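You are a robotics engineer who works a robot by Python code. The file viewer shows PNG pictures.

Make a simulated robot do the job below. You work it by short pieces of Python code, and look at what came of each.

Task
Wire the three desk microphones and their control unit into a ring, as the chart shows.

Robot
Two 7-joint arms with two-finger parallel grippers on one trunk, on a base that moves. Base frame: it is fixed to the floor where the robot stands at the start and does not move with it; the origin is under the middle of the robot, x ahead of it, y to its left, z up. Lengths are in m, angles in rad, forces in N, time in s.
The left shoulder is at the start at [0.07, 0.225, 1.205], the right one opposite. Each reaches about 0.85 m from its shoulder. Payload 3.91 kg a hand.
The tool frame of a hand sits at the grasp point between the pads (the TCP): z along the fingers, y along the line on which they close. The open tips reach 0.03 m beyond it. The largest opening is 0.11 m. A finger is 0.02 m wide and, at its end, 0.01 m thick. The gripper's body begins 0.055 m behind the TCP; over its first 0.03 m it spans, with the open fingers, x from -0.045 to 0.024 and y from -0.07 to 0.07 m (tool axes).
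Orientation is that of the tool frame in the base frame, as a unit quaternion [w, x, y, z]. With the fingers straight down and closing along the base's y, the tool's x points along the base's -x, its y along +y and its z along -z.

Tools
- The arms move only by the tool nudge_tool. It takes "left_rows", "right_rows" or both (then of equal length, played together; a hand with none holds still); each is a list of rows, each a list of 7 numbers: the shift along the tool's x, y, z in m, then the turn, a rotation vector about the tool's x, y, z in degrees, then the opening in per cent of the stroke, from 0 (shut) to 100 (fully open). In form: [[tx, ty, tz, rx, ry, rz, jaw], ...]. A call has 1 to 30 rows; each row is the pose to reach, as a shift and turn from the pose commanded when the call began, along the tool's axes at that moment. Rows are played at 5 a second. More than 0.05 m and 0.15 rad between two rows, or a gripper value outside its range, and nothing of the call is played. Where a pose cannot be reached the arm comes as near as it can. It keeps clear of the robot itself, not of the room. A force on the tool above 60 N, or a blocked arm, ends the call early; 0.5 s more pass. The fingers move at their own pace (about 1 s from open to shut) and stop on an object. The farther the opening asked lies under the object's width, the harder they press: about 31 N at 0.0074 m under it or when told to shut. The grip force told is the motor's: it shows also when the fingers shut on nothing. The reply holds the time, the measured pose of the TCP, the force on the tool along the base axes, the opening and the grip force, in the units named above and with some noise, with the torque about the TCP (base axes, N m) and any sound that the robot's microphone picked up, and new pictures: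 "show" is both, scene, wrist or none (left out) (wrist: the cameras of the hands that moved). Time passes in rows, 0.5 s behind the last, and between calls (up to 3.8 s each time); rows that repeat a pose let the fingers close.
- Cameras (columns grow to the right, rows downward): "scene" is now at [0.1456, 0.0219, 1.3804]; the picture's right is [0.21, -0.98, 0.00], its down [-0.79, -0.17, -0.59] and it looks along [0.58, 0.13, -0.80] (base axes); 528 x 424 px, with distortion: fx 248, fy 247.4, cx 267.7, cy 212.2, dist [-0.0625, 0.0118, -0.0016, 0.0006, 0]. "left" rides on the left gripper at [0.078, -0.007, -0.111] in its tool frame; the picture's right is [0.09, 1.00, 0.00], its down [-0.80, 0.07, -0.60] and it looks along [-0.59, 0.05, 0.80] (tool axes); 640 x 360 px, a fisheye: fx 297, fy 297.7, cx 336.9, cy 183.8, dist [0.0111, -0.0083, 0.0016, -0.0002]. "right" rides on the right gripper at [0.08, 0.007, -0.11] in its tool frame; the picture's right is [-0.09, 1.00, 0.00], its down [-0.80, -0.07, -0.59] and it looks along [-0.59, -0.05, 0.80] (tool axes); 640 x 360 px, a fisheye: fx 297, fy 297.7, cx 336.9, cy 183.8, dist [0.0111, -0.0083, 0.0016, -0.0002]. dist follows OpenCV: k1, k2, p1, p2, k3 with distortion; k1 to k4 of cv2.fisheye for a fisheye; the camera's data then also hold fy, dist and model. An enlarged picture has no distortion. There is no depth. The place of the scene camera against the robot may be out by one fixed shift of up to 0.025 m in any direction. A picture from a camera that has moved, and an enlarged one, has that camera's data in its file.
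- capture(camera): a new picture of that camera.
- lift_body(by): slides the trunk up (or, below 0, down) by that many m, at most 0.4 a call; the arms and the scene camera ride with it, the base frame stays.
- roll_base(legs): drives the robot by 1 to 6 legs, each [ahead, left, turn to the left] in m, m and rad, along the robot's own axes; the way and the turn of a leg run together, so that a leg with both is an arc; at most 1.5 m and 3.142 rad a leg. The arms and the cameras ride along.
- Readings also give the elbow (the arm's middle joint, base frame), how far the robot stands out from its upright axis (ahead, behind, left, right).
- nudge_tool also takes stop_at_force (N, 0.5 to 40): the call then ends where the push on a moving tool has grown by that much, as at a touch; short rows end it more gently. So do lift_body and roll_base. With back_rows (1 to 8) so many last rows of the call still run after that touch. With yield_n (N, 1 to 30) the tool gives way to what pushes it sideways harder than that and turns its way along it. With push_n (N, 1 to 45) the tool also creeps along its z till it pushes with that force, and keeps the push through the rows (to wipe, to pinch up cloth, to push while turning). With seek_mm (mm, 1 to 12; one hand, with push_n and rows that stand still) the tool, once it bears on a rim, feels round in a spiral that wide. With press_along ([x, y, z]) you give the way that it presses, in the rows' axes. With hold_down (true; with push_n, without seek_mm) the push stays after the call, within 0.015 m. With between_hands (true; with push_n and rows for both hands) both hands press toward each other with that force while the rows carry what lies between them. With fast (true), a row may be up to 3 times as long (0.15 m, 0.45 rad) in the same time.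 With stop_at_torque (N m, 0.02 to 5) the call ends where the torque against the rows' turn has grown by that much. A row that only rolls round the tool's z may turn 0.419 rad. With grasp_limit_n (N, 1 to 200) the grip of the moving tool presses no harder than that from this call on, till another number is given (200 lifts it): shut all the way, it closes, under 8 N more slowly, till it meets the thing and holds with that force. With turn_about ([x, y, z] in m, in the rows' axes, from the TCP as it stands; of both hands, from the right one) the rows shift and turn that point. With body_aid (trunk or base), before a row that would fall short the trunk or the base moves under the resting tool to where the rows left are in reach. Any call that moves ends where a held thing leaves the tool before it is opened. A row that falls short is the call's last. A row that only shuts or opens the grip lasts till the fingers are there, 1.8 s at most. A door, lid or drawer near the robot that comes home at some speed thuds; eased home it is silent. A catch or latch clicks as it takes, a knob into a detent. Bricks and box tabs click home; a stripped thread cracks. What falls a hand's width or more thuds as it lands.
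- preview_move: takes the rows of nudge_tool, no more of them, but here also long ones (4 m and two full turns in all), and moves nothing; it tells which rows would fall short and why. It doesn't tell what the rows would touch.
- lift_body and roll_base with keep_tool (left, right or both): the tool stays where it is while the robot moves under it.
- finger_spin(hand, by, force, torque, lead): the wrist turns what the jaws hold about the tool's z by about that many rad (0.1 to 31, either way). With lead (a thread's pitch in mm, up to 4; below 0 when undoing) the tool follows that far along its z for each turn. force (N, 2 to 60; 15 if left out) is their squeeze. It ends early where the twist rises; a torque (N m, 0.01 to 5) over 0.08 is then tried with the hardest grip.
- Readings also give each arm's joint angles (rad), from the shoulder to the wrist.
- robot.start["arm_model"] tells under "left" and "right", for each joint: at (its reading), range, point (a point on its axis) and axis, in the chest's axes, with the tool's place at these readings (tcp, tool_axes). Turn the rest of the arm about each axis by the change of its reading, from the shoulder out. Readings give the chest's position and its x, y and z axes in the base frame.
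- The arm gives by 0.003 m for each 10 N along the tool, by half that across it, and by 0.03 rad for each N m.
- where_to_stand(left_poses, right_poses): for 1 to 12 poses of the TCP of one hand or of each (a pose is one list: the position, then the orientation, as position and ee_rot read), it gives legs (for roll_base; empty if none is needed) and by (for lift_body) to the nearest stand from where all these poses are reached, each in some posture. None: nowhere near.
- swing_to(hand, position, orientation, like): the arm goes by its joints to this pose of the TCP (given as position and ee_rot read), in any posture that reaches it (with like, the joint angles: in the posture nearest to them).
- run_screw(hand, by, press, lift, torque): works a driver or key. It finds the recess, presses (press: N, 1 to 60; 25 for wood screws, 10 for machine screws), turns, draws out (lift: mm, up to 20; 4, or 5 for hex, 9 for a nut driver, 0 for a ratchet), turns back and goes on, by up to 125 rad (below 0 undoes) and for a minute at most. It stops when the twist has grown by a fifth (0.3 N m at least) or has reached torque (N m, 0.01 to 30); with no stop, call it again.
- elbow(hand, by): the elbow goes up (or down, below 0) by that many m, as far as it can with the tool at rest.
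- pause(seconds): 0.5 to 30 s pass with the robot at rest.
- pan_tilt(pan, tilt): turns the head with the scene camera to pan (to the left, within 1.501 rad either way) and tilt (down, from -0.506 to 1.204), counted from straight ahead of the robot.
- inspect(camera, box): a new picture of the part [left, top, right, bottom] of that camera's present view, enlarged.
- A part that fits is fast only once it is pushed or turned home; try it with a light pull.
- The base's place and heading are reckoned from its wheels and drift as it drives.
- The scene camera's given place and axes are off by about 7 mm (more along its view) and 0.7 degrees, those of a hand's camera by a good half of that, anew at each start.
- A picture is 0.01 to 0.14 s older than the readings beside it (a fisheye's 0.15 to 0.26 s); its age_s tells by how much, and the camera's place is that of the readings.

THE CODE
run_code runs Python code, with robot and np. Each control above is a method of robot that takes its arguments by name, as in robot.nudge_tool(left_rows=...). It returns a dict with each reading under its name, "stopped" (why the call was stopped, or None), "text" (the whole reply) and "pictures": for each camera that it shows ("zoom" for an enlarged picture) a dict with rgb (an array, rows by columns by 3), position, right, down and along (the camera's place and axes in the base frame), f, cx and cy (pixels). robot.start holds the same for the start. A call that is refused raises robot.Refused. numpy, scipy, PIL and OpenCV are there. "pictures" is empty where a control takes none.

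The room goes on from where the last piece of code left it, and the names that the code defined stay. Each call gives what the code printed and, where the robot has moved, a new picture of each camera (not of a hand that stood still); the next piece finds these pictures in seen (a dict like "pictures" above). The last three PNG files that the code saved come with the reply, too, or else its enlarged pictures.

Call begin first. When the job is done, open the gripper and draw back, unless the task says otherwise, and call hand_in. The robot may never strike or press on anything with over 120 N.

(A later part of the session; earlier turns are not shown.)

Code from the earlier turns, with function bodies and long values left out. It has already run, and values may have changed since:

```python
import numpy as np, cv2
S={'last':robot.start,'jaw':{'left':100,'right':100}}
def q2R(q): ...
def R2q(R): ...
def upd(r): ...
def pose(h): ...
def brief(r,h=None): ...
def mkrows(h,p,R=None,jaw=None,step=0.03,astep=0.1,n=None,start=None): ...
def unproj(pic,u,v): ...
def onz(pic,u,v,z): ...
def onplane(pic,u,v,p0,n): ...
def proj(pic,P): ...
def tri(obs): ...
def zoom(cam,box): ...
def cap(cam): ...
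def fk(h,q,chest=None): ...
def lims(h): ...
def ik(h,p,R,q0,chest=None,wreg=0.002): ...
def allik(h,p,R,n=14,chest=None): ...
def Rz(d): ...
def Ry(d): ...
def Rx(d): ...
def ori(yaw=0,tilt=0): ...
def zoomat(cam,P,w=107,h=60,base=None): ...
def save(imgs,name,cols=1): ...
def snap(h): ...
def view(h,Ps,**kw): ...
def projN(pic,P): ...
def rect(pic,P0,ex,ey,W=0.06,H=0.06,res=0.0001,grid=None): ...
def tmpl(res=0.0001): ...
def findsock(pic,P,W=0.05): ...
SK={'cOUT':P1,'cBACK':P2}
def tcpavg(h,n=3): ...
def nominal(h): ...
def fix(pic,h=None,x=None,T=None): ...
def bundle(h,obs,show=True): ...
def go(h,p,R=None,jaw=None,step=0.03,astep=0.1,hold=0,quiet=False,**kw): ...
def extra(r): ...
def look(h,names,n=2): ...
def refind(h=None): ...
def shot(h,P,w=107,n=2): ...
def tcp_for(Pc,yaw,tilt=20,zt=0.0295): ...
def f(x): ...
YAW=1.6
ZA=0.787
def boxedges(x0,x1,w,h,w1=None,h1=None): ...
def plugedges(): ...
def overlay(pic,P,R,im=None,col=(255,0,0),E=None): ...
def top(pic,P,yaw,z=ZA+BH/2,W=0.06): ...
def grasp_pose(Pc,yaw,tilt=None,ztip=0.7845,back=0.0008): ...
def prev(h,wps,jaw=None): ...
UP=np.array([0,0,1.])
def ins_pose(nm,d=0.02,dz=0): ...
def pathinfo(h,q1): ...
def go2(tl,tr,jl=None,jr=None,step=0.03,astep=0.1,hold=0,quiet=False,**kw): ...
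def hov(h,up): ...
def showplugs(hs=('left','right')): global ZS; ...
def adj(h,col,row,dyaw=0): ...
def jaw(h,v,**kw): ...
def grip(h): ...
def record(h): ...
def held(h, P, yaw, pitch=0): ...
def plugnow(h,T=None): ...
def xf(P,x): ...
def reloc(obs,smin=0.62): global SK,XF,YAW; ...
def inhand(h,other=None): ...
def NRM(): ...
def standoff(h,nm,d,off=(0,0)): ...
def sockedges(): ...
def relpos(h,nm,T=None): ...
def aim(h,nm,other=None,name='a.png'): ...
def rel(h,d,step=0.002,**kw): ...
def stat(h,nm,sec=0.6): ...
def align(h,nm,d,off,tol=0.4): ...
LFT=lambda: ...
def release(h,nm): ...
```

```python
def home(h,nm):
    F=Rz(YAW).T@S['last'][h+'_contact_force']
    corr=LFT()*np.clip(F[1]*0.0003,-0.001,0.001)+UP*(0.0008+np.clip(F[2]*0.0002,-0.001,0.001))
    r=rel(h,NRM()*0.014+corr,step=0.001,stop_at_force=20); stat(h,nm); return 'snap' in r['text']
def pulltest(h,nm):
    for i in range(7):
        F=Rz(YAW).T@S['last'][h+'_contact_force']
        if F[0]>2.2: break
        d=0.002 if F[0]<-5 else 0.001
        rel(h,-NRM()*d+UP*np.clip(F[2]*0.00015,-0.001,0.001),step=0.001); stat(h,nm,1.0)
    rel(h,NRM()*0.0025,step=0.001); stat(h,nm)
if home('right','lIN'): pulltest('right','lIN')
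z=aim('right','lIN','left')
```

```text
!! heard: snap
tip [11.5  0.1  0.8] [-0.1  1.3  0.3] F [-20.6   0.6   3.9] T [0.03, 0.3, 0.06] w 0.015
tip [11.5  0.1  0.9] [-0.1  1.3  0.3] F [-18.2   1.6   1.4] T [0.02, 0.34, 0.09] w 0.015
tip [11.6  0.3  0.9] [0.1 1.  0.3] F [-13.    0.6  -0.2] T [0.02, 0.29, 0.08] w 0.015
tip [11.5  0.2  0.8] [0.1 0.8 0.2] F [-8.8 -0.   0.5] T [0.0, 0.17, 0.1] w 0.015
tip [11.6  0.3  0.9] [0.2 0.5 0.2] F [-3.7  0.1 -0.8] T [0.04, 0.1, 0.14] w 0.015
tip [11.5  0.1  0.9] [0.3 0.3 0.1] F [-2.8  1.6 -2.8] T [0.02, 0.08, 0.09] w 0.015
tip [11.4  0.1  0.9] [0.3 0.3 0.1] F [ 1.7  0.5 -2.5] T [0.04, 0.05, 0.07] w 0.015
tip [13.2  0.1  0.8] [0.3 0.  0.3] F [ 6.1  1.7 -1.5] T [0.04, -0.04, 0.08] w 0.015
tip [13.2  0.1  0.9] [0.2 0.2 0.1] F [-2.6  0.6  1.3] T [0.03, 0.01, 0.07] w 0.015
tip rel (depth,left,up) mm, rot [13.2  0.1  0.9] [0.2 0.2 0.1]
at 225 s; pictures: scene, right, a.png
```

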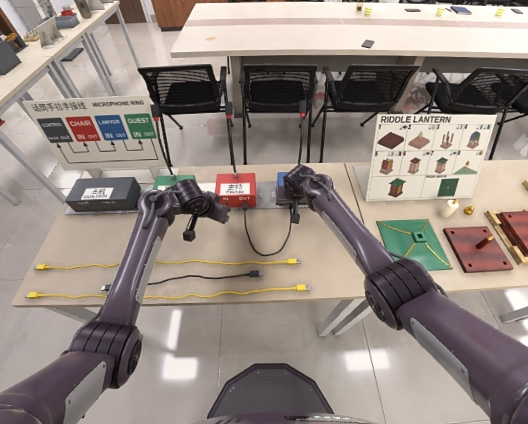

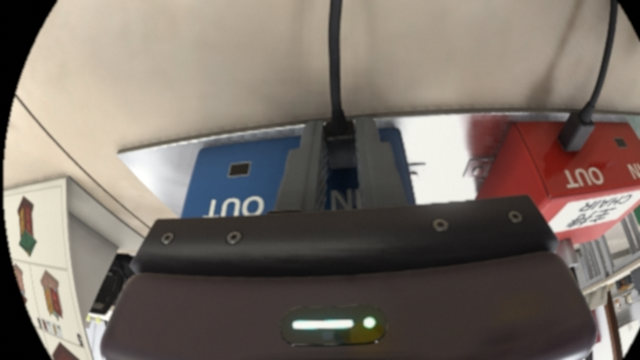

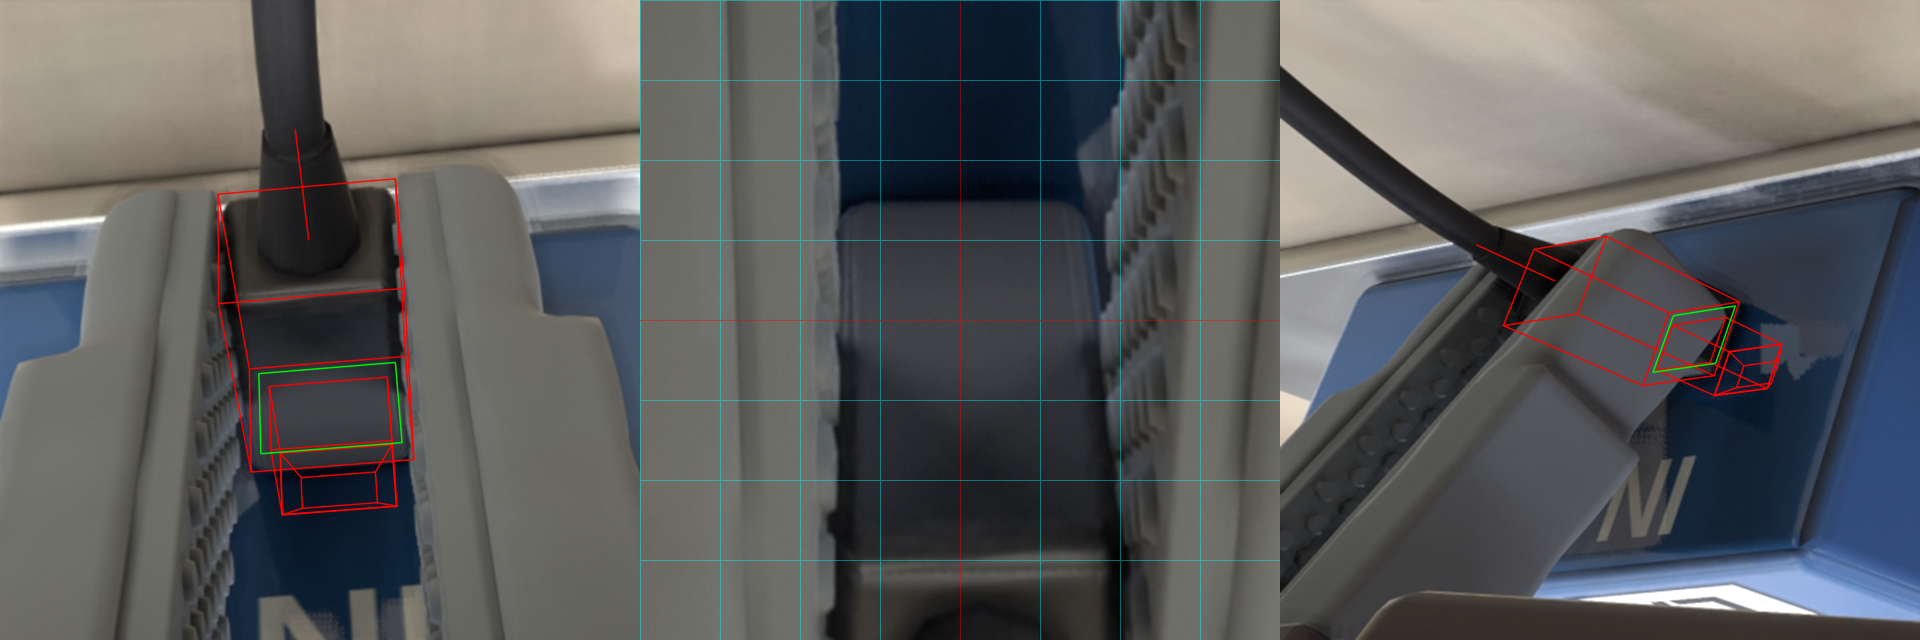

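```python
release('right','lIN')
by=S['last']['robot x, y, heading'][1]
r=go2((np.array([0.55,by+0.21,0.90]),ori(50,20)),(np.array([0.55,by-0.21,0.90]),ori(-50,20)),jl=40,jr=40)
r=upd(robot.roll_base(legs=[[-0.09,0.255,0]]));extra(r);brief(r);print(r['robot x, y, heading'],r['chest position'])
```

```text
left p [0.5501 0.0711 0.9   ] q [ 0.156 -0.415  0.893  0.073] F [0.2, 0.3, 0.8] T [0.01, -0.01, 0.0] w 0.0438 gf 0.1
right p [ 0.553  -0.3458  0.9024] q [ 0.156  0.416  0.893 -0.073] F [0.3, -0.2, 0.1] T [0.01, -0.01, 0.04] w 0.0439 gf 0.0
stopped None clock 231.0 sound []
left p [0.464  0.3278 0.8999] q [ 0.156 -0.415  0.893  0.073] F [0.0, -0.1, 0.0] T [0.01, 0.04, 0.01] w 0.0438 gf 0.1
right p [ 0.4669 -0.0902  0.9016] q [ 0.155  0.417  0.892 -0.076] F [-0.2, 0.5, 0.7] T [-0.01, -0.01, 0.0] w 0.0439 gf 0.1
stopped None clock 233.5 sound []
[-0.0874, 0.1177, -0.005] [-0.0816, 0.1182, 1.304]
at 234 s; pictures: scene, right, left
```

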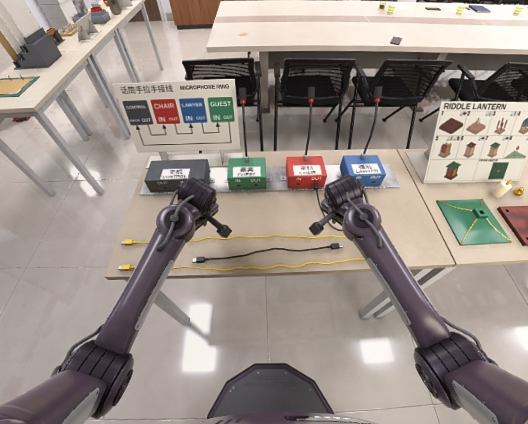

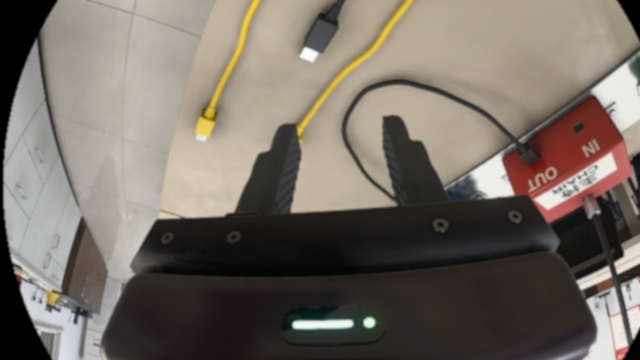

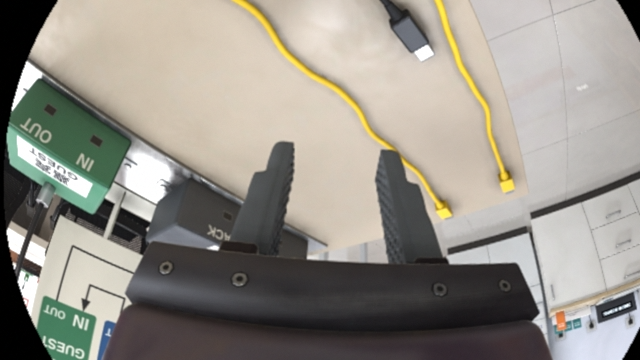

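```python
cl=fix(snap('left'),'left');cr=fix(snap('right'),'right')
def guess(c,body,nose):
    a=onz(c,*body,ZA);b=onz(c,*nose,ZA+0.003);return a,float(np.degrees(np.arctan2(*(b-a)[1::-1])))
PL={'left':guess(cl,(408,32),(424,53)),'right':guess(cr,(321,35),(309,55))};print(PL)
PL={'left':(PL['left'][0],90.),'right':(PL['right'][0],-90.)}
for h in PL: prev(h,[hov(h,0.04),hov(h,0),hov(h,0.08)])
r=go2(hov('left',0.04),hov('right',0.04),jl=32,jr=32,step=0.02)
showplugs()
```

```text
{'left': (array([0.4139, 0.3314, 0.787 ]), 97.94998779415883), 'right': (array([ 0.4557, -0.0926,  0.787 ]), -86.44198193166571)}
left every row is in reach
right every row is in reach
left p [0.4127 0.319  0.851 ] q [-0.121  0.698 -0.695 -0.124] F [-1.1, -0.4, 0.5] T [-0.01, 0.0, 0.01] w 0.0349 gf 0.1
right p [ 0.4558 -0.0809  0.8523] q [ 0.124  0.696  0.697 -0.124] F [0.4, 0.9, 0.4] T [-0.01, 0.01, 0.02] w 0.0348 gf 0.1
stopped None clock 236.6 sound []
at 239 s; pictures: scene, right, left, a.png
```

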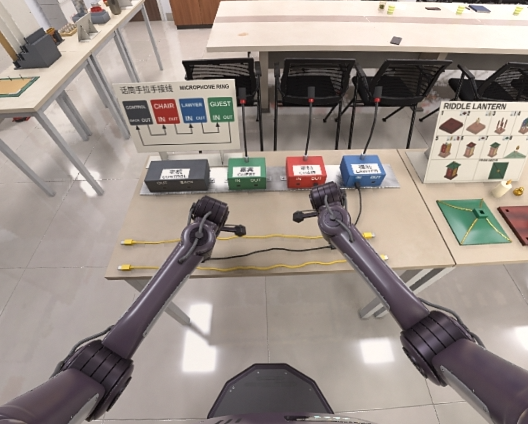

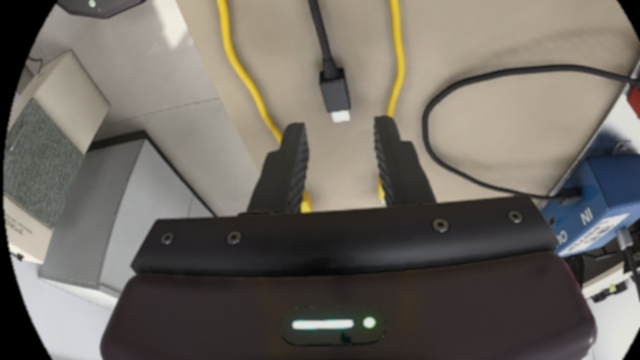

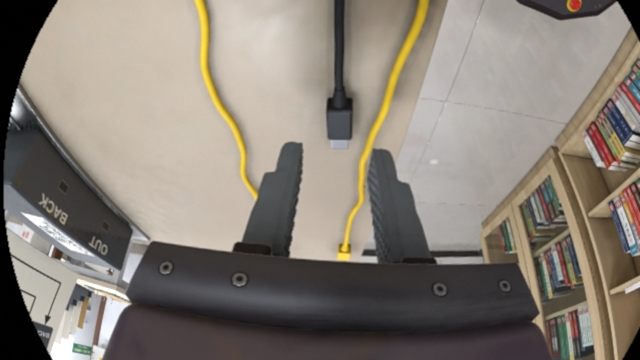

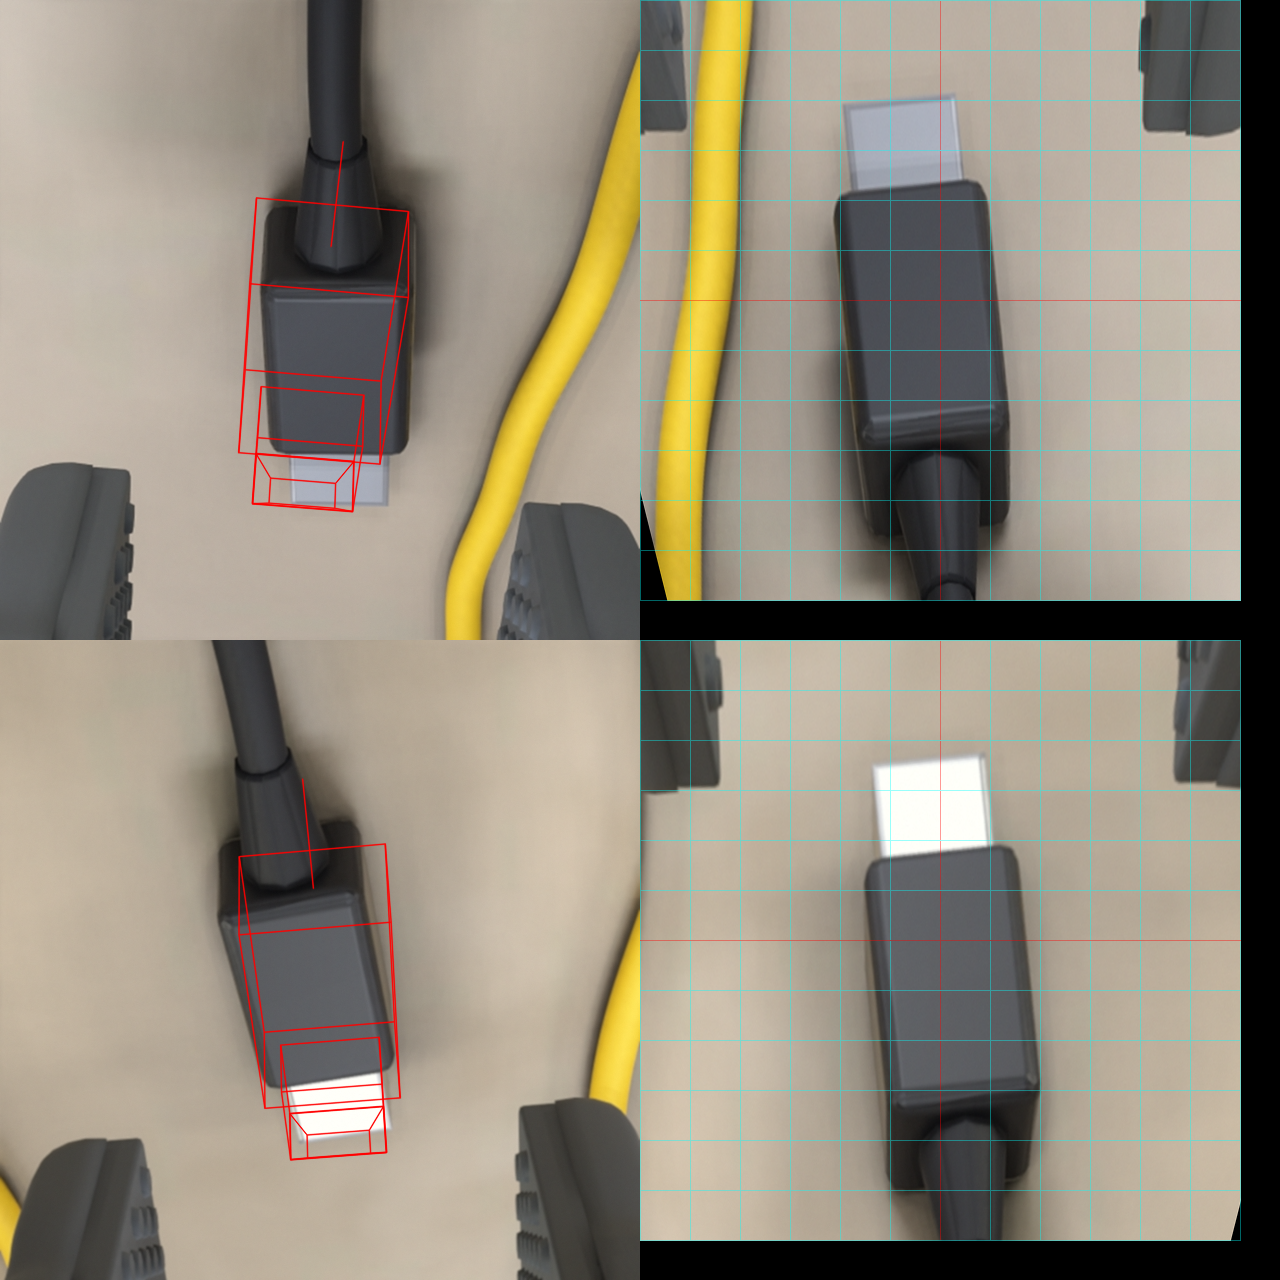

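```python
adj('left',282,309,5.5);adj('right',313,334,6)
r=go2(hov('left',0.016),hov('right',0.016),jl=21,jr=24,step=0.01)
showplugs()
```

```text
left (array([0.4121, 0.3305, 0.787 ]), 95.5)
right (array([ 0.4544, -0.0892,  0.787 ]), -84.0)
left p [0.4149 0.3212 0.8283] q [-0.119  0.729 -0.662 -0.13 ] F [0.3, 0.4, -0.4] T [0.0, 0.0, -0.03] w 0.0229 gf 0.2
right p [ 0.452  -0.0769  0.8276] q [ 0.128  0.66   0.731 -0.115] F [1.1, 0.6, -0.6] T [0.02, 0.01, 0.03] w 0.0266 gf 0.0
stopped None clock 239.7 sound []
at 242 s; pictures: scene, right, left, a.png
```

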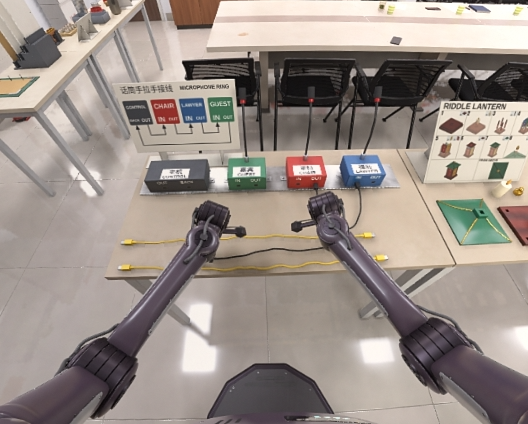

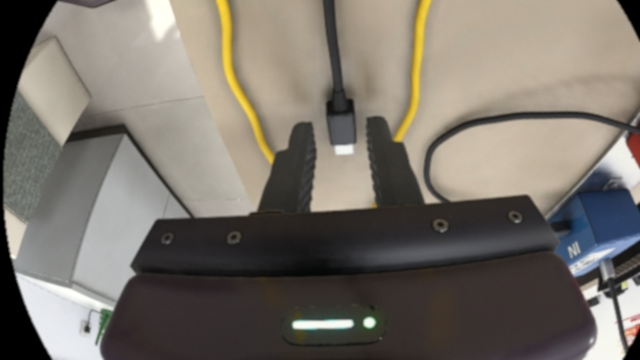

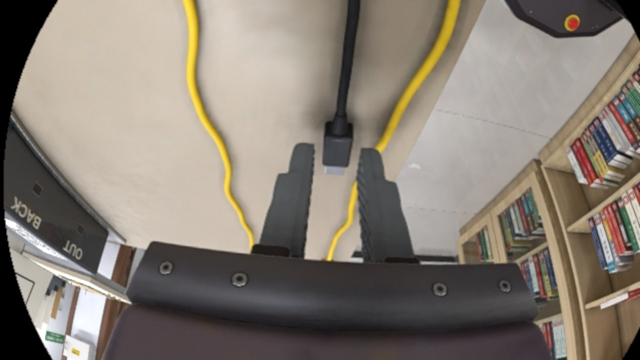

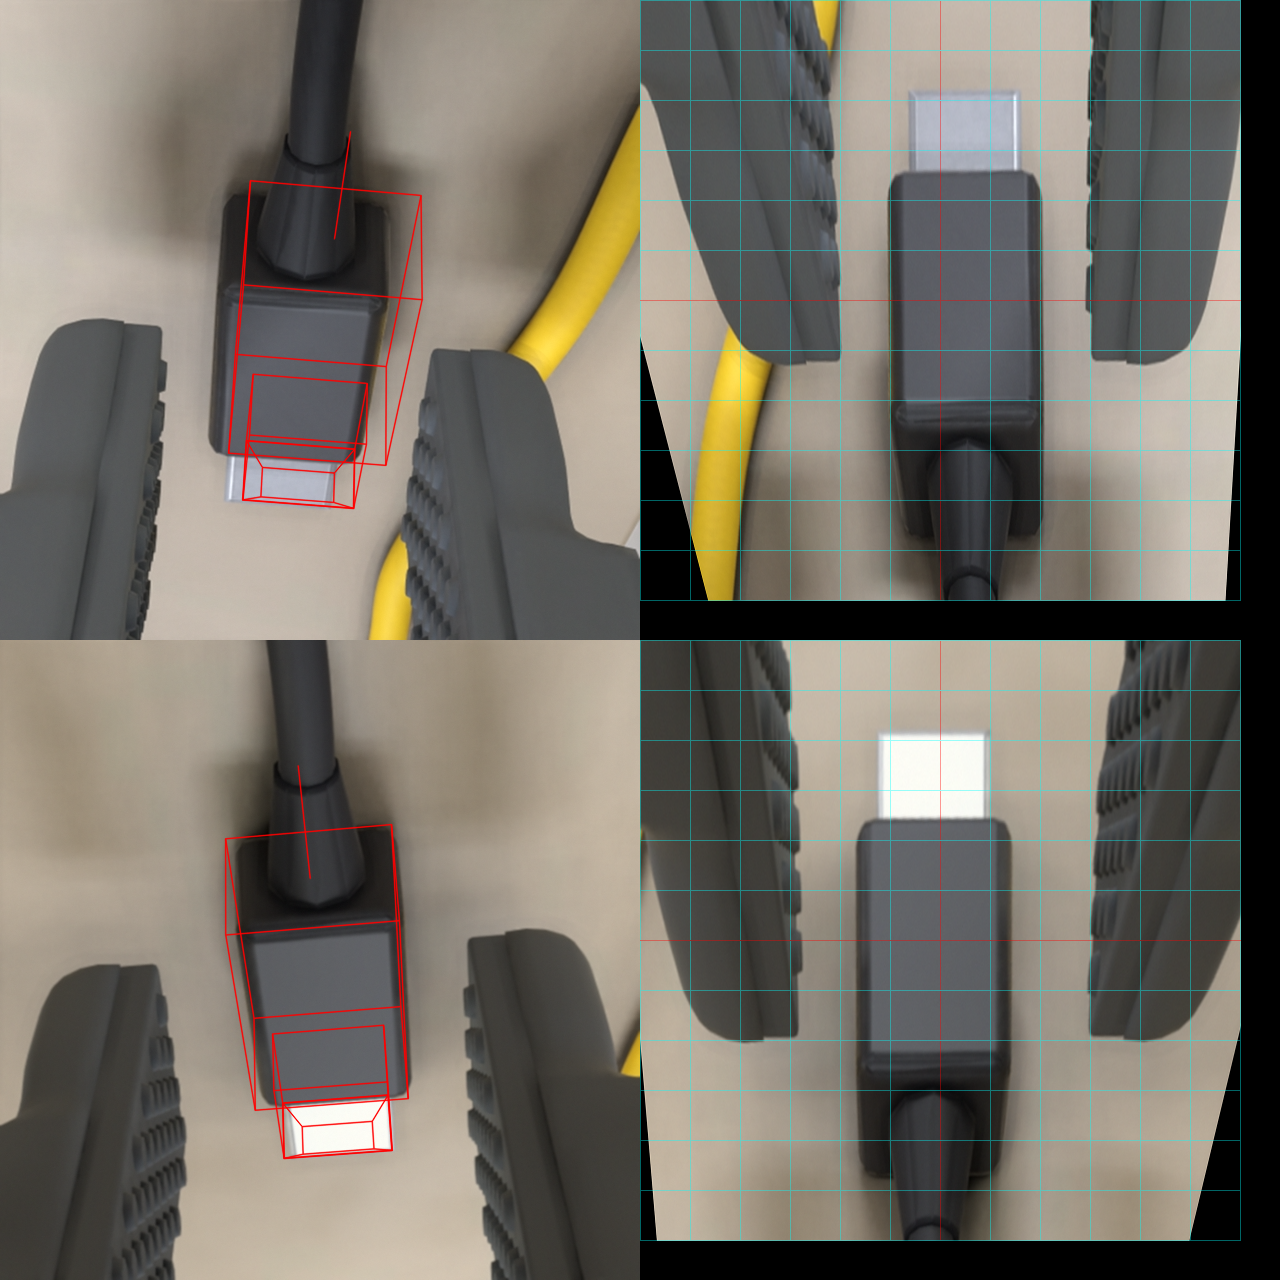

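```python
adj('left',325,297);adj('right',294,303)
def descend_grip():
    P={h:pose(h) for h in PL}
    for h in ['left','right']:
        p,R=grasp_pose(*PL[h],back=0.002)
        rows=mkrows(h,p,R,step=0.003,start=P[h])
        r=upd(robot.nudge_tool(**{h+'_rows':rows},stop_at_force=4));extra(r);brief(r,h)
        p1,R1=pose(h);print('tip',p1+R1[:,2]*0.03)
        if (p1+R1[:,2]*0.03)[2]>0.7875: print('stopped high');return False
    rows=[[0,0,0,0,0,0,0]]
    r=upd(robot.nudge_tool(left_rows=rows,right_rows=rows,grasp_limit_n=6));S['jaw']={'left':0,'right':0};extra(r)
    r=upd(robot.nudge_tool(left_rows=rows,right_rows=rows,grasp_limit_n=200));extra(r);brief(r)
    return True
descend_grip()
showplugs()
```

```text
left (array([0.4146, 0.331 , 0.787 ]), 95.5)
right (array([ 0.4549, -0.0888,  0.787 ]), -84.0)
left p [0.4143 0.3188 0.8139] q [-0.116  0.728 -0.664 -0.127] F [-0.1, 0.0, -0.5] T [0.02, 0.02, -0.04] w 0.0229 gf 0.0
stopped None clock 243.2 sound []
tip [0.4134 0.3289 0.7857]
right p [ 0.4544 -0.0775  0.8125] q [ 0.128  0.66   0.731 -0.115] F [-1.3, 0.8, -0.2] T [-0.02, -0.01, 0.0] w 0.0266 gf 0.0
stopped None clock 244.8 sound []
tip [ 0.4555 -0.0876  0.7843]
left p [0.4143 0.3189 0.8141] q [-0.115  0.728 -0.664 -0.127] F [-0.2, -0.2, -0.3] T [0.0, 0.02, 0.02] w 0.0148 gf 29.3
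right p [ 0.4542 -0.0774  0.8125] q [ 0.127  0.659  0.733 -0.116] F [-0.1, 0.1, -1.1] T [0.04, -0.04, -0.01] w 0.0149 gf 27.5
stopped None clock 248.2 sound []
at 250 s; pictures: scene, right, left, a.png
```

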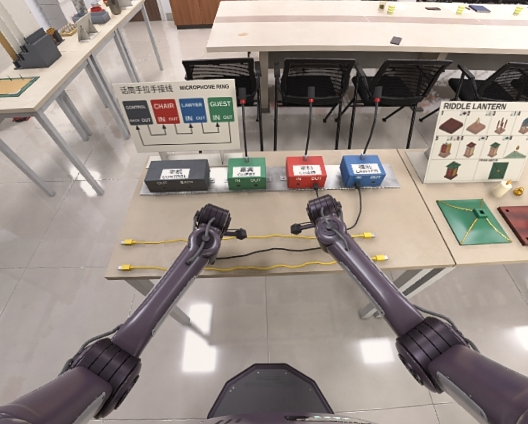

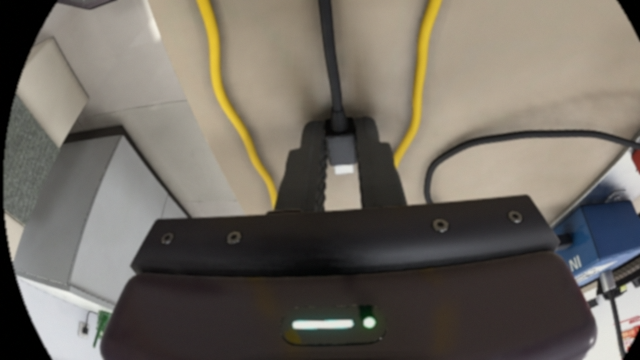

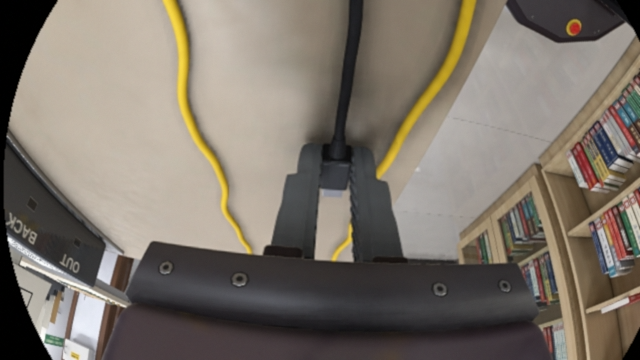

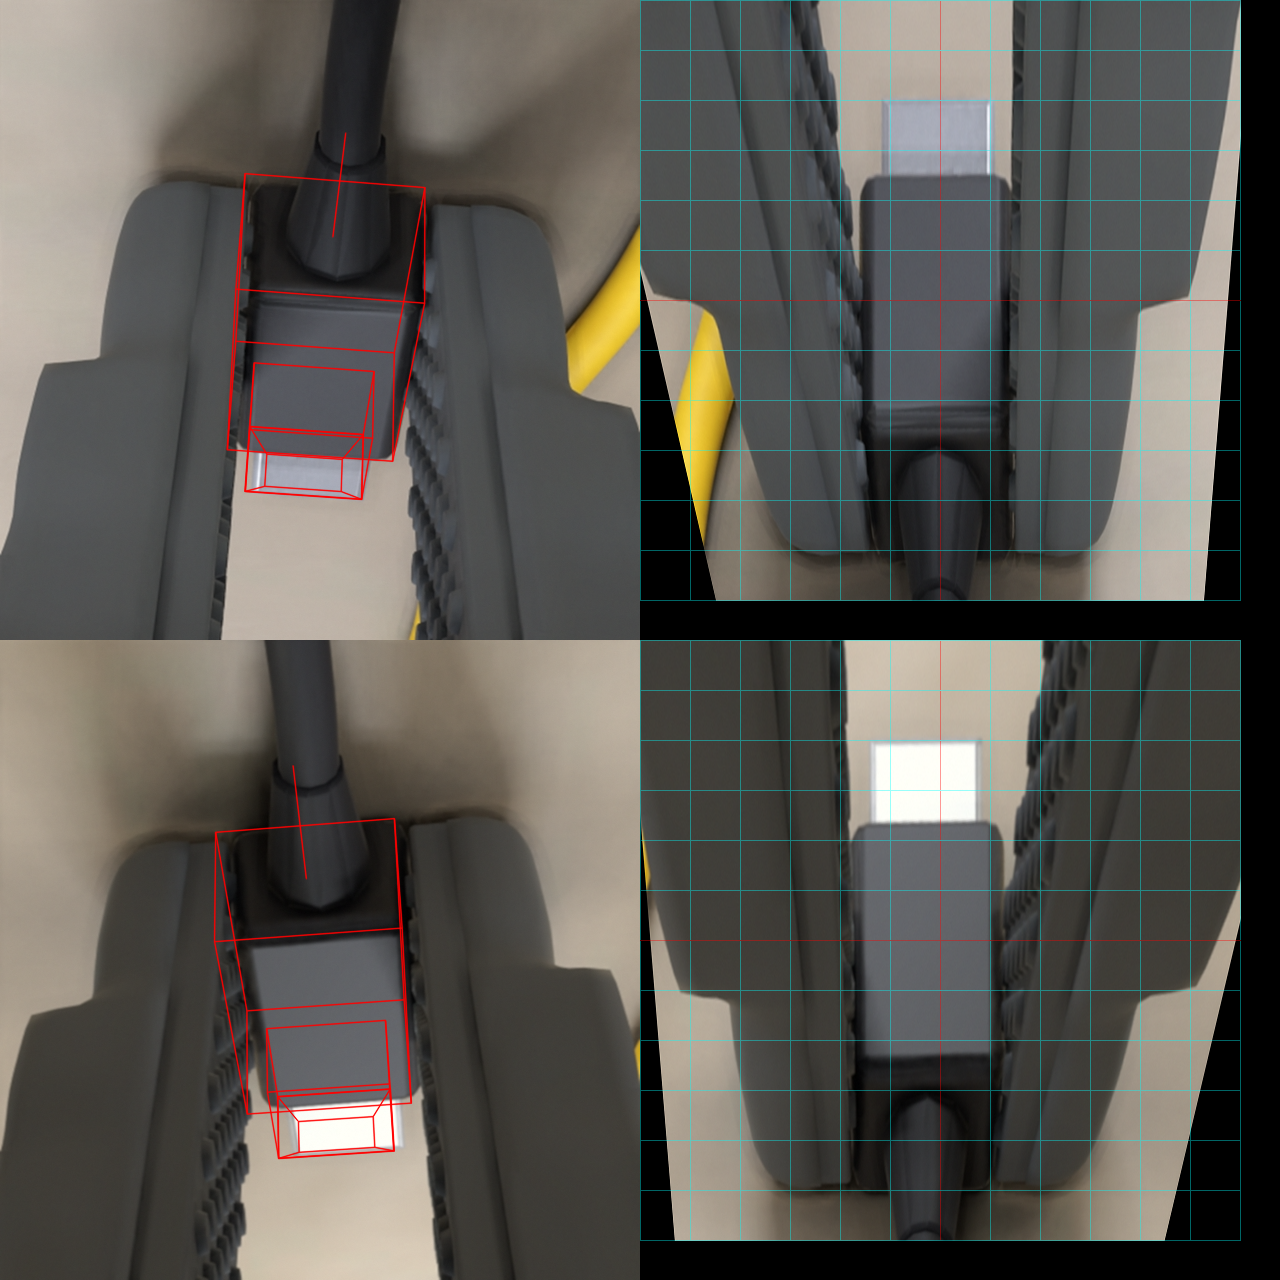

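```python
adj('left',296,300);adj('right',287,307)
record('left');record('right')
r=go2(held('left',[0.42,0.322,0.855],92),held('right',[0.455,-0.08,0.855],-86),step=0.015)
r=go2(held('left',[0.485,0.29,0.86],45),held('right',[0.495,-0.055,0.86],-45),step=0.015,astep=0.07)
r=go2(held('left',[0.53,0.241,0.86],YAW),held('right',[0.535,-0.005,0.86],YAW),step=0.015,astep=0.07)
print(r['left_joint angles'],r['right_joint angles'])
```

```text
left (array([0.4142, 0.331 , 0.787 ]), 95.5)
right (array([ 0.4561, -0.088 ,  0.787 ]), -84.0)
left in tool [-0.0021 -0.001   0.0297] [-0.0702 -0.272   0.2229]
right in tool [-0.0015  0.0009  0.0276] [ 0.1529 -0.2035 -0.0591]
left p [0.4193 0.3095 0.8813] q [-0.122  0.707 -0.685 -0.126] F [0.3, 1.3, 0.0] T [0.01, 0.01, 0.0] w 0.0148 gf 29.7
right p [ 0.4544 -0.0682  0.8803] q [ 0.127  0.67   0.722 -0.117] F [0.9, -0.6, -0.5] T [-0.03, 0.02, 0.0] w 0.0149 gf 27.8
stopped None clock 251.7 sound []
left p [0.4763 0.2816 0.8875] q [ 0.16  -0.376  0.911  0.064] F [0.1, -0.6, -0.6] T [0.01, -0.01, 0.0] w 0.0148 gf 29.1
right p [ 0.4862 -0.0493  0.8868] q [ 0.162  0.377  0.909 -0.068] F [0.3, -0.3, 0.7] T [-0.04, 0.02, -0.01] w 0.0149 gf 27.6
stopped None clock 254.5 sound []
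left p [0.5196 0.2424 0.8873] q [ 0.17  -0.009  0.985  0.001] F [0.1, -0.3, 0.1] T [0.02, 0.01, 0.01] w 0.0148 gf 29.2
right p [ 0.5236 -0.0058  0.8856] q [ 0.17  -0.012  0.985  0.002] F [0.3, -0.5, 0.5] T [0.01, 0.03, -0.02] w 0.0149 gf 27.8
stopped None clock 257.3 sound []
[0.415, 0.093, -0.283, 1.361, -0.555, -1.375, 0.841] [0.401, 0.052, -0.267, 1.351, -0.386, -1.375, 0.618]
at 257 s; pictures: scene, right, left
```

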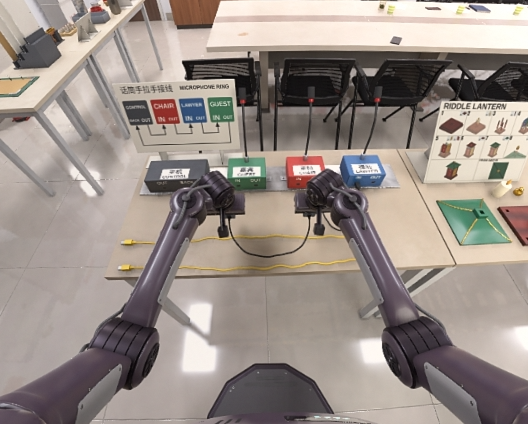

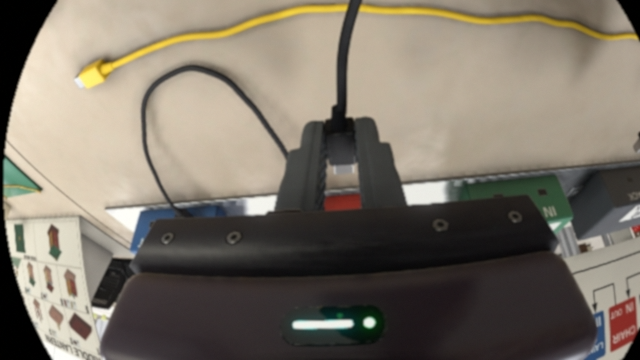

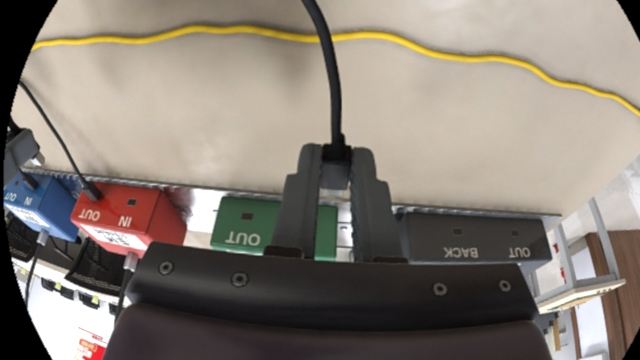

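```python
r=upd(robot.roll_base(legs=[[0.085,0.172,0]]));extra(r);brief(r);print(r['robot x, y, heading'])
r=go2(standoff('left','cBACK',0.035,(0,0.004)),standoff('right','gOUT',0.035,(0,0.004)),step=0.015)
o=look('left',['cOUT','cBACK','gIN','gOUT'])+look('right',['gIN','gOUT','chIN','cBACK'])
reloc(o)
save([k['im'] for k in o],'b.png',8)
```

```text
left p [0.603  0.416  0.8873] q [ 0.17  -0.011  0.985  0.001] F [-0.4, -0.1, -0.3] T [0.02, 0.02, 0.01] w 0.0148 gf 29.3
right p [0.608  0.1672 0.8861] q [ 0.17  -0.012  0.985  0.002] F [0.7, -0.5, -0.3] T [0.02, -0.04, 0.0] w 0.0149 gf 27.7
stopped None clock 259.4 sound []
[-0.0002, 0.2913, 0.001]
left p [0.6176 0.4121 0.8411] q [ 0.17  -0.011  0.985  0.001] F [0.2, -1.1, -1.0] T [0.02, 0.01, 0.01] w 0.0148 gf 29.6
right p [0.6248 0.1655 0.8399] q [ 0.172 -0.011  0.985  0.001] F [-1.0, 0.1, -0.4] T [-0.02, 0.01, 0.01] w 0.0149 gf 27.6
stopped None clock 260.8 sound []
74 cOUT 0.82 [0.6891 0.5032 0.8102]
75 cBACK 0.83 [0.6911 0.413  0.8103]
76 gIN 0.93 [0.6944 0.2317 0.8111]
77 gOUT 0.9 [0.6954 0.1692 0.8114]
78 gIN 0.92 [0.6944 0.2298 0.8126]
79 gOUT 0.95 [0.6954 0.1665 0.8131]
80 chIN 0.95 [0.6994 0.0131 0.8138]
XF [ 0.0043  0.0001 -0.0004  0.0029] YAW 1.7840346115097134 res [-0.1  0.2 -0.4  0.4 -0.4  0.8 -0.5  0.7 -0.1 -0.6  0.1 -0.9  1.5 -1.3 -0.2  0.5]
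at 263 s; pictures: scene, right, left, b.png
```

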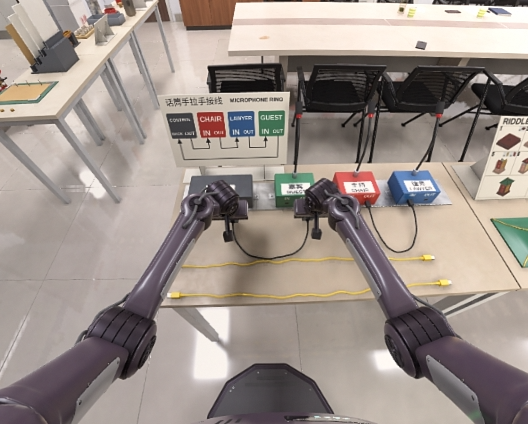

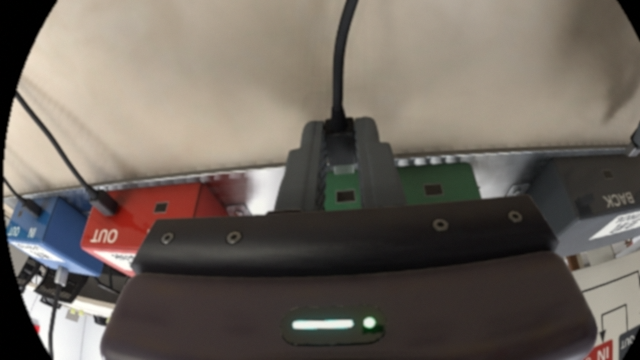

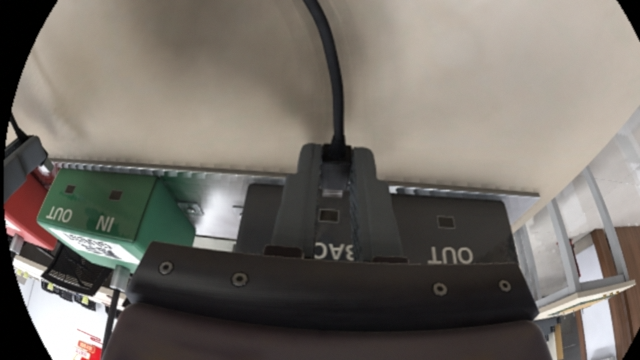

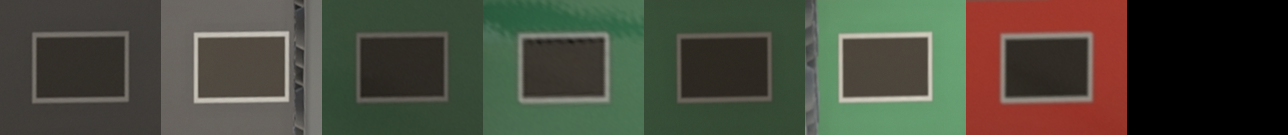

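```python
r=go2(standoff('left','cBACK',0.008,(0,0.0005)),standoff('right','gOUT',0.008,(0,0.0005)),step=0.008)
z=aim('left','cBACK',None,'a.png');z=aim('right','gOUT',None,'b.png')
```

```text
left p [0.6462 0.4117 0.84  ] q [ 0.173 -0.008  0.985  0.005] F [-0.1, 0.1, -0.4] T [0.03, 0.02, 0.02] w 0.0148 gf 29.3
right p [0.6524 0.1649 0.8376] q [ 0.172 -0.015  0.985  0.002] F [-0.8, 0.5, -1.3] T [-0.04, -0.01, -0.04] w 0.0149 gf 28.1
stopped None clock 264.1 sound []
tip rel (depth,left,up) mm, rot [-6.8 -0.6  1.7] [ 0.3 -0.2 -0.6]
tip rel (depth,left,up) mm, rot [-7.2 -0.8  0.7] [-0.  -0.  -0.1]
at 266 s; pictures: scene, right, left, a.png, b.png
```

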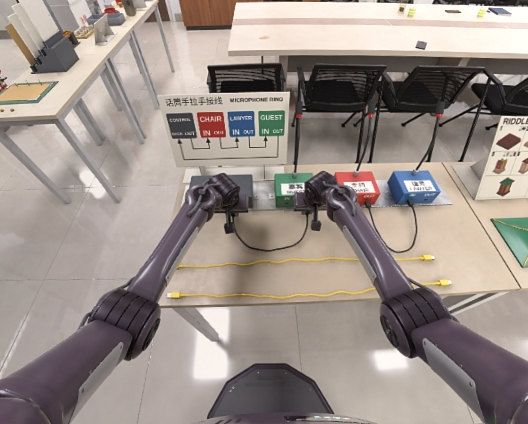

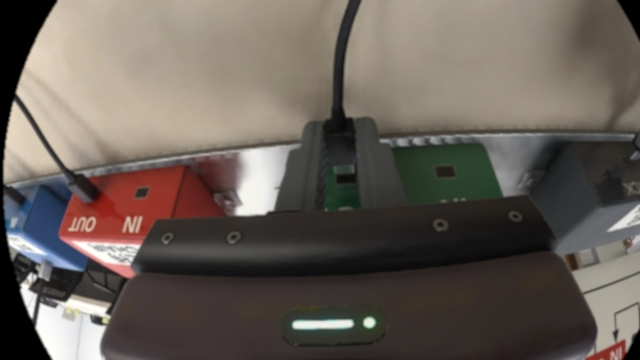

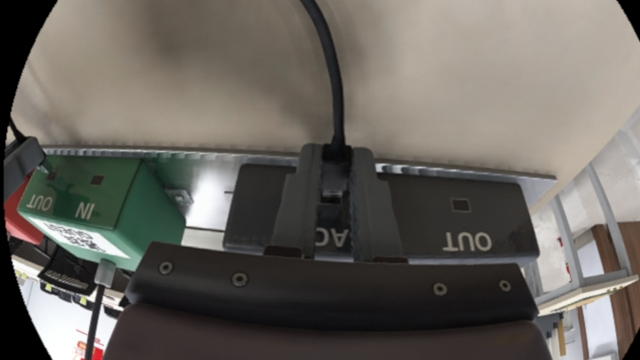

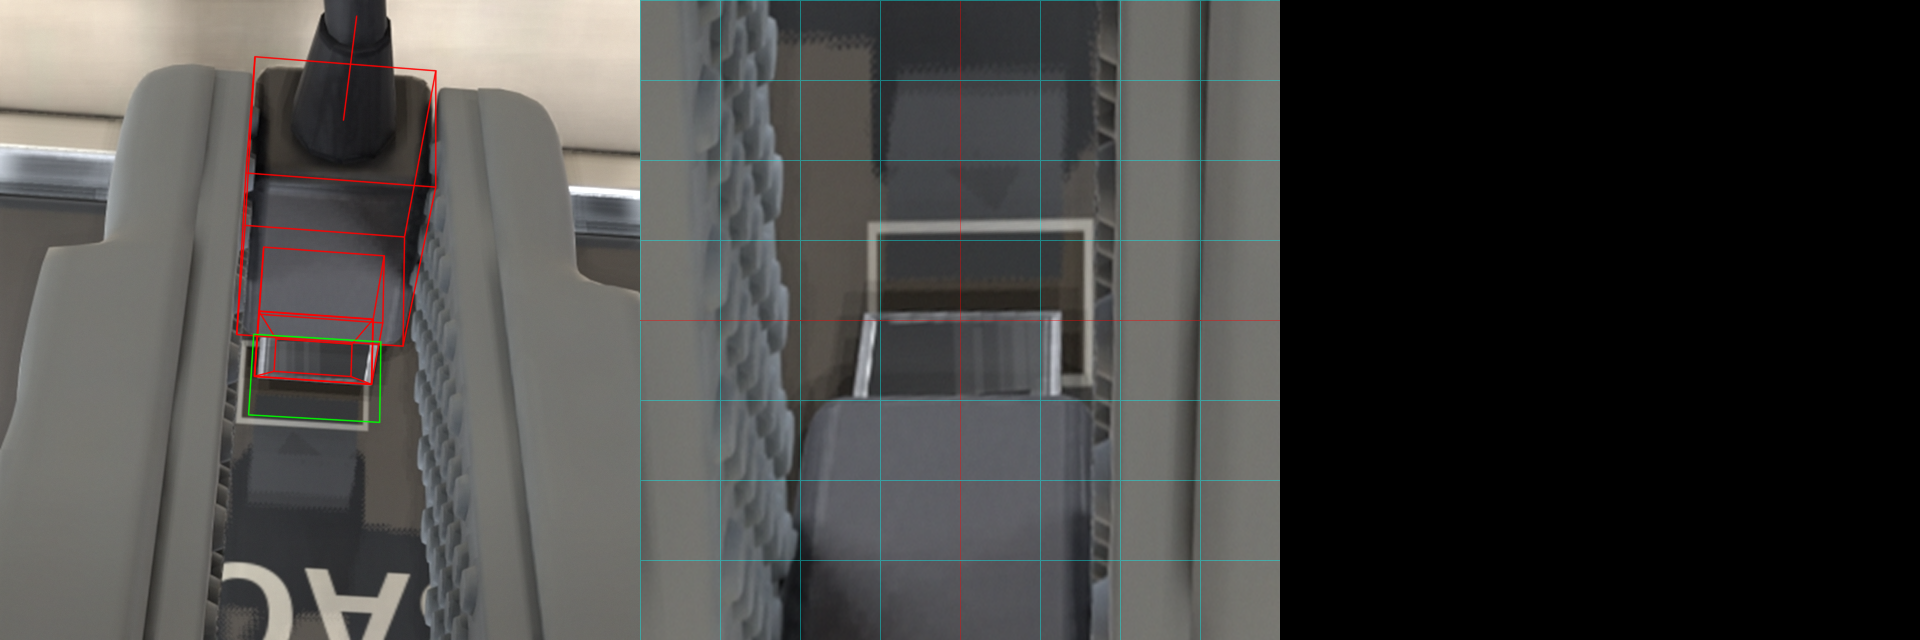

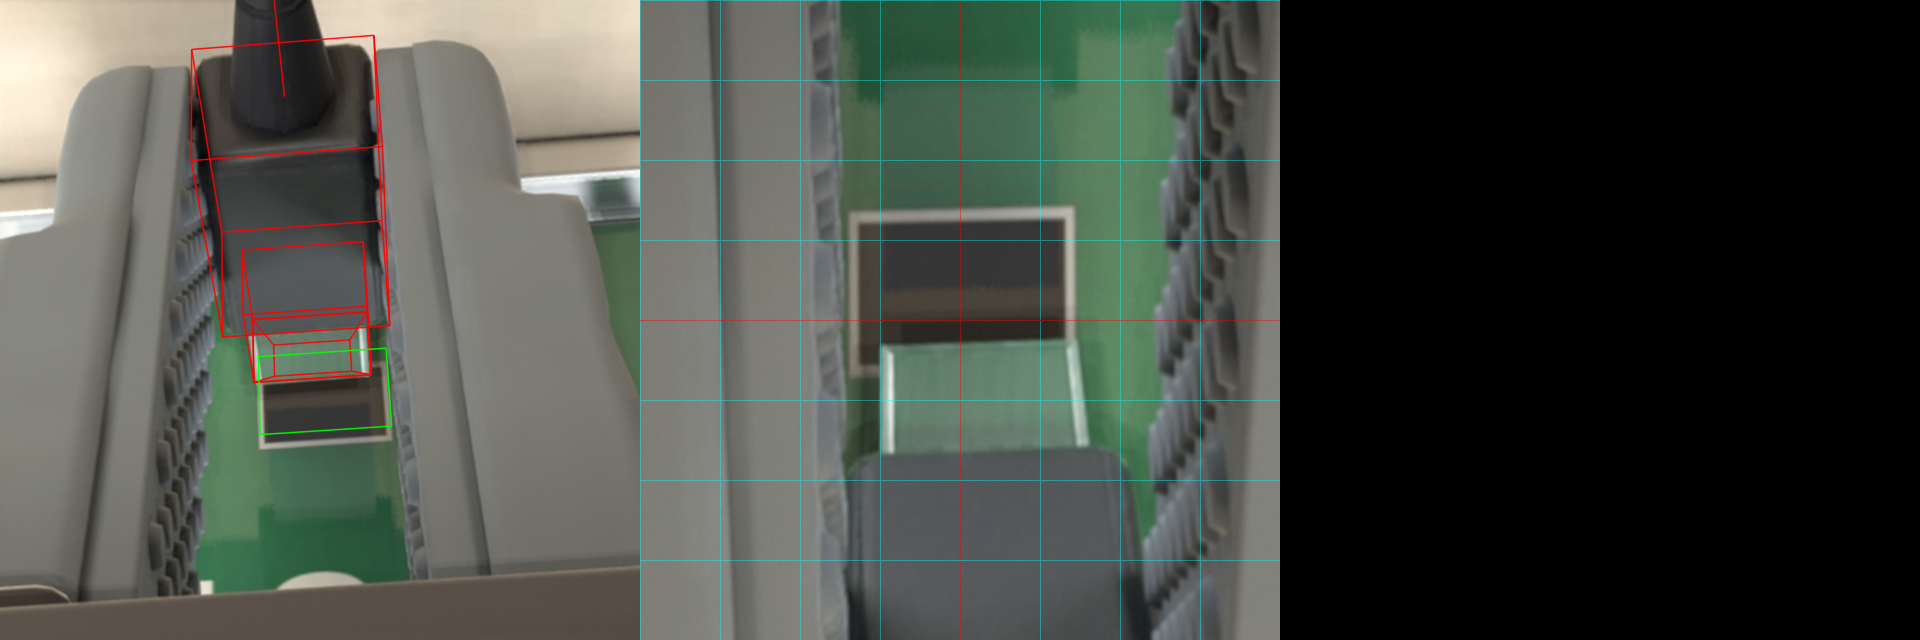

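```python
def enter(h,nm,dl,du):
    rel(h,LFT()*dl+UP*du+NRM()*0.002,step=0.002)
    r=rel(h,NRM()*0.017,step=0.001,stop_at_force=7); stat(h,nm,1.0)
    return relpos(h,nm)[0][0]
def plug_in(h,nm,dl,du):
    d=enter(h,nm,dl,du)
    if d<3.0: print('not entered'); return False
    ok=home(h,nm)
    if ok: pulltest(h,nm)
    return ok
okl=plug_in('left','cBACK',-0.0006,-0.0003)
z=aim('left','cBACK',None,'a.png');z=aim('right','gOUT',None,'b.png')
```

```text
!! stopped in row 17 (left hand): the force on the tool changed by as much as was asked; the commanded pose now lies on the row's line, as far along as the tool got
tip [ 7.5 -1.4  0.3] [-0.  -0.1 -0.4] F [-2.4 -0.3 -0.5] T [0.03, 0.0, -0.05] w 0.0148
  !! heard: snap
  !! stopped in row 15 (left hand): the force on the tool changed by as much as was asked; the commanded pose now lies on the row's line, as far along as the tool got
tip [12.6 -0.9 -0. ] [ 0.6  0.  -0. ] F [-5.9  1.4  1.3] T [0.05, 0.09, 0.04] w 0.0148
tip [12.5 -0.9 -0. ] [ 0.6  0.  -0. ] F [-1.8  1.8 -1.7] T [0.04, 0.1, 0.08] w 0.0148
tip [12.5 -1.   0. ] [ 0.5 -0.1 -0.2] F [ 1.3  2.9 -1.2] T [0.07, 0.08, 0.09] w 0.0148
tip [12.5 -1.   0. ] [ 0.5 -0.2 -0.1] F [ 3.3  2.2 -4. ] T [0.07, 0.03, 0.03] w 0.0148
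tip [12.5 -1.  -0. ] [ 0.5  0.  -0.2] F [-4.3  2.5 -1. ] T [0.08, 0.1, 0.06] w 0.0148
tip rel (depth,left,up) mm, rot [12.5 -1.   0.1] [ 0.5  0.  -0.2]
tip rel (depth,left,up) mm, rot [-7.3 -0.6  1. ] [-0.  -0.  -0.1]
at 284 s; pictures: scene, left, a.png, b.png
```

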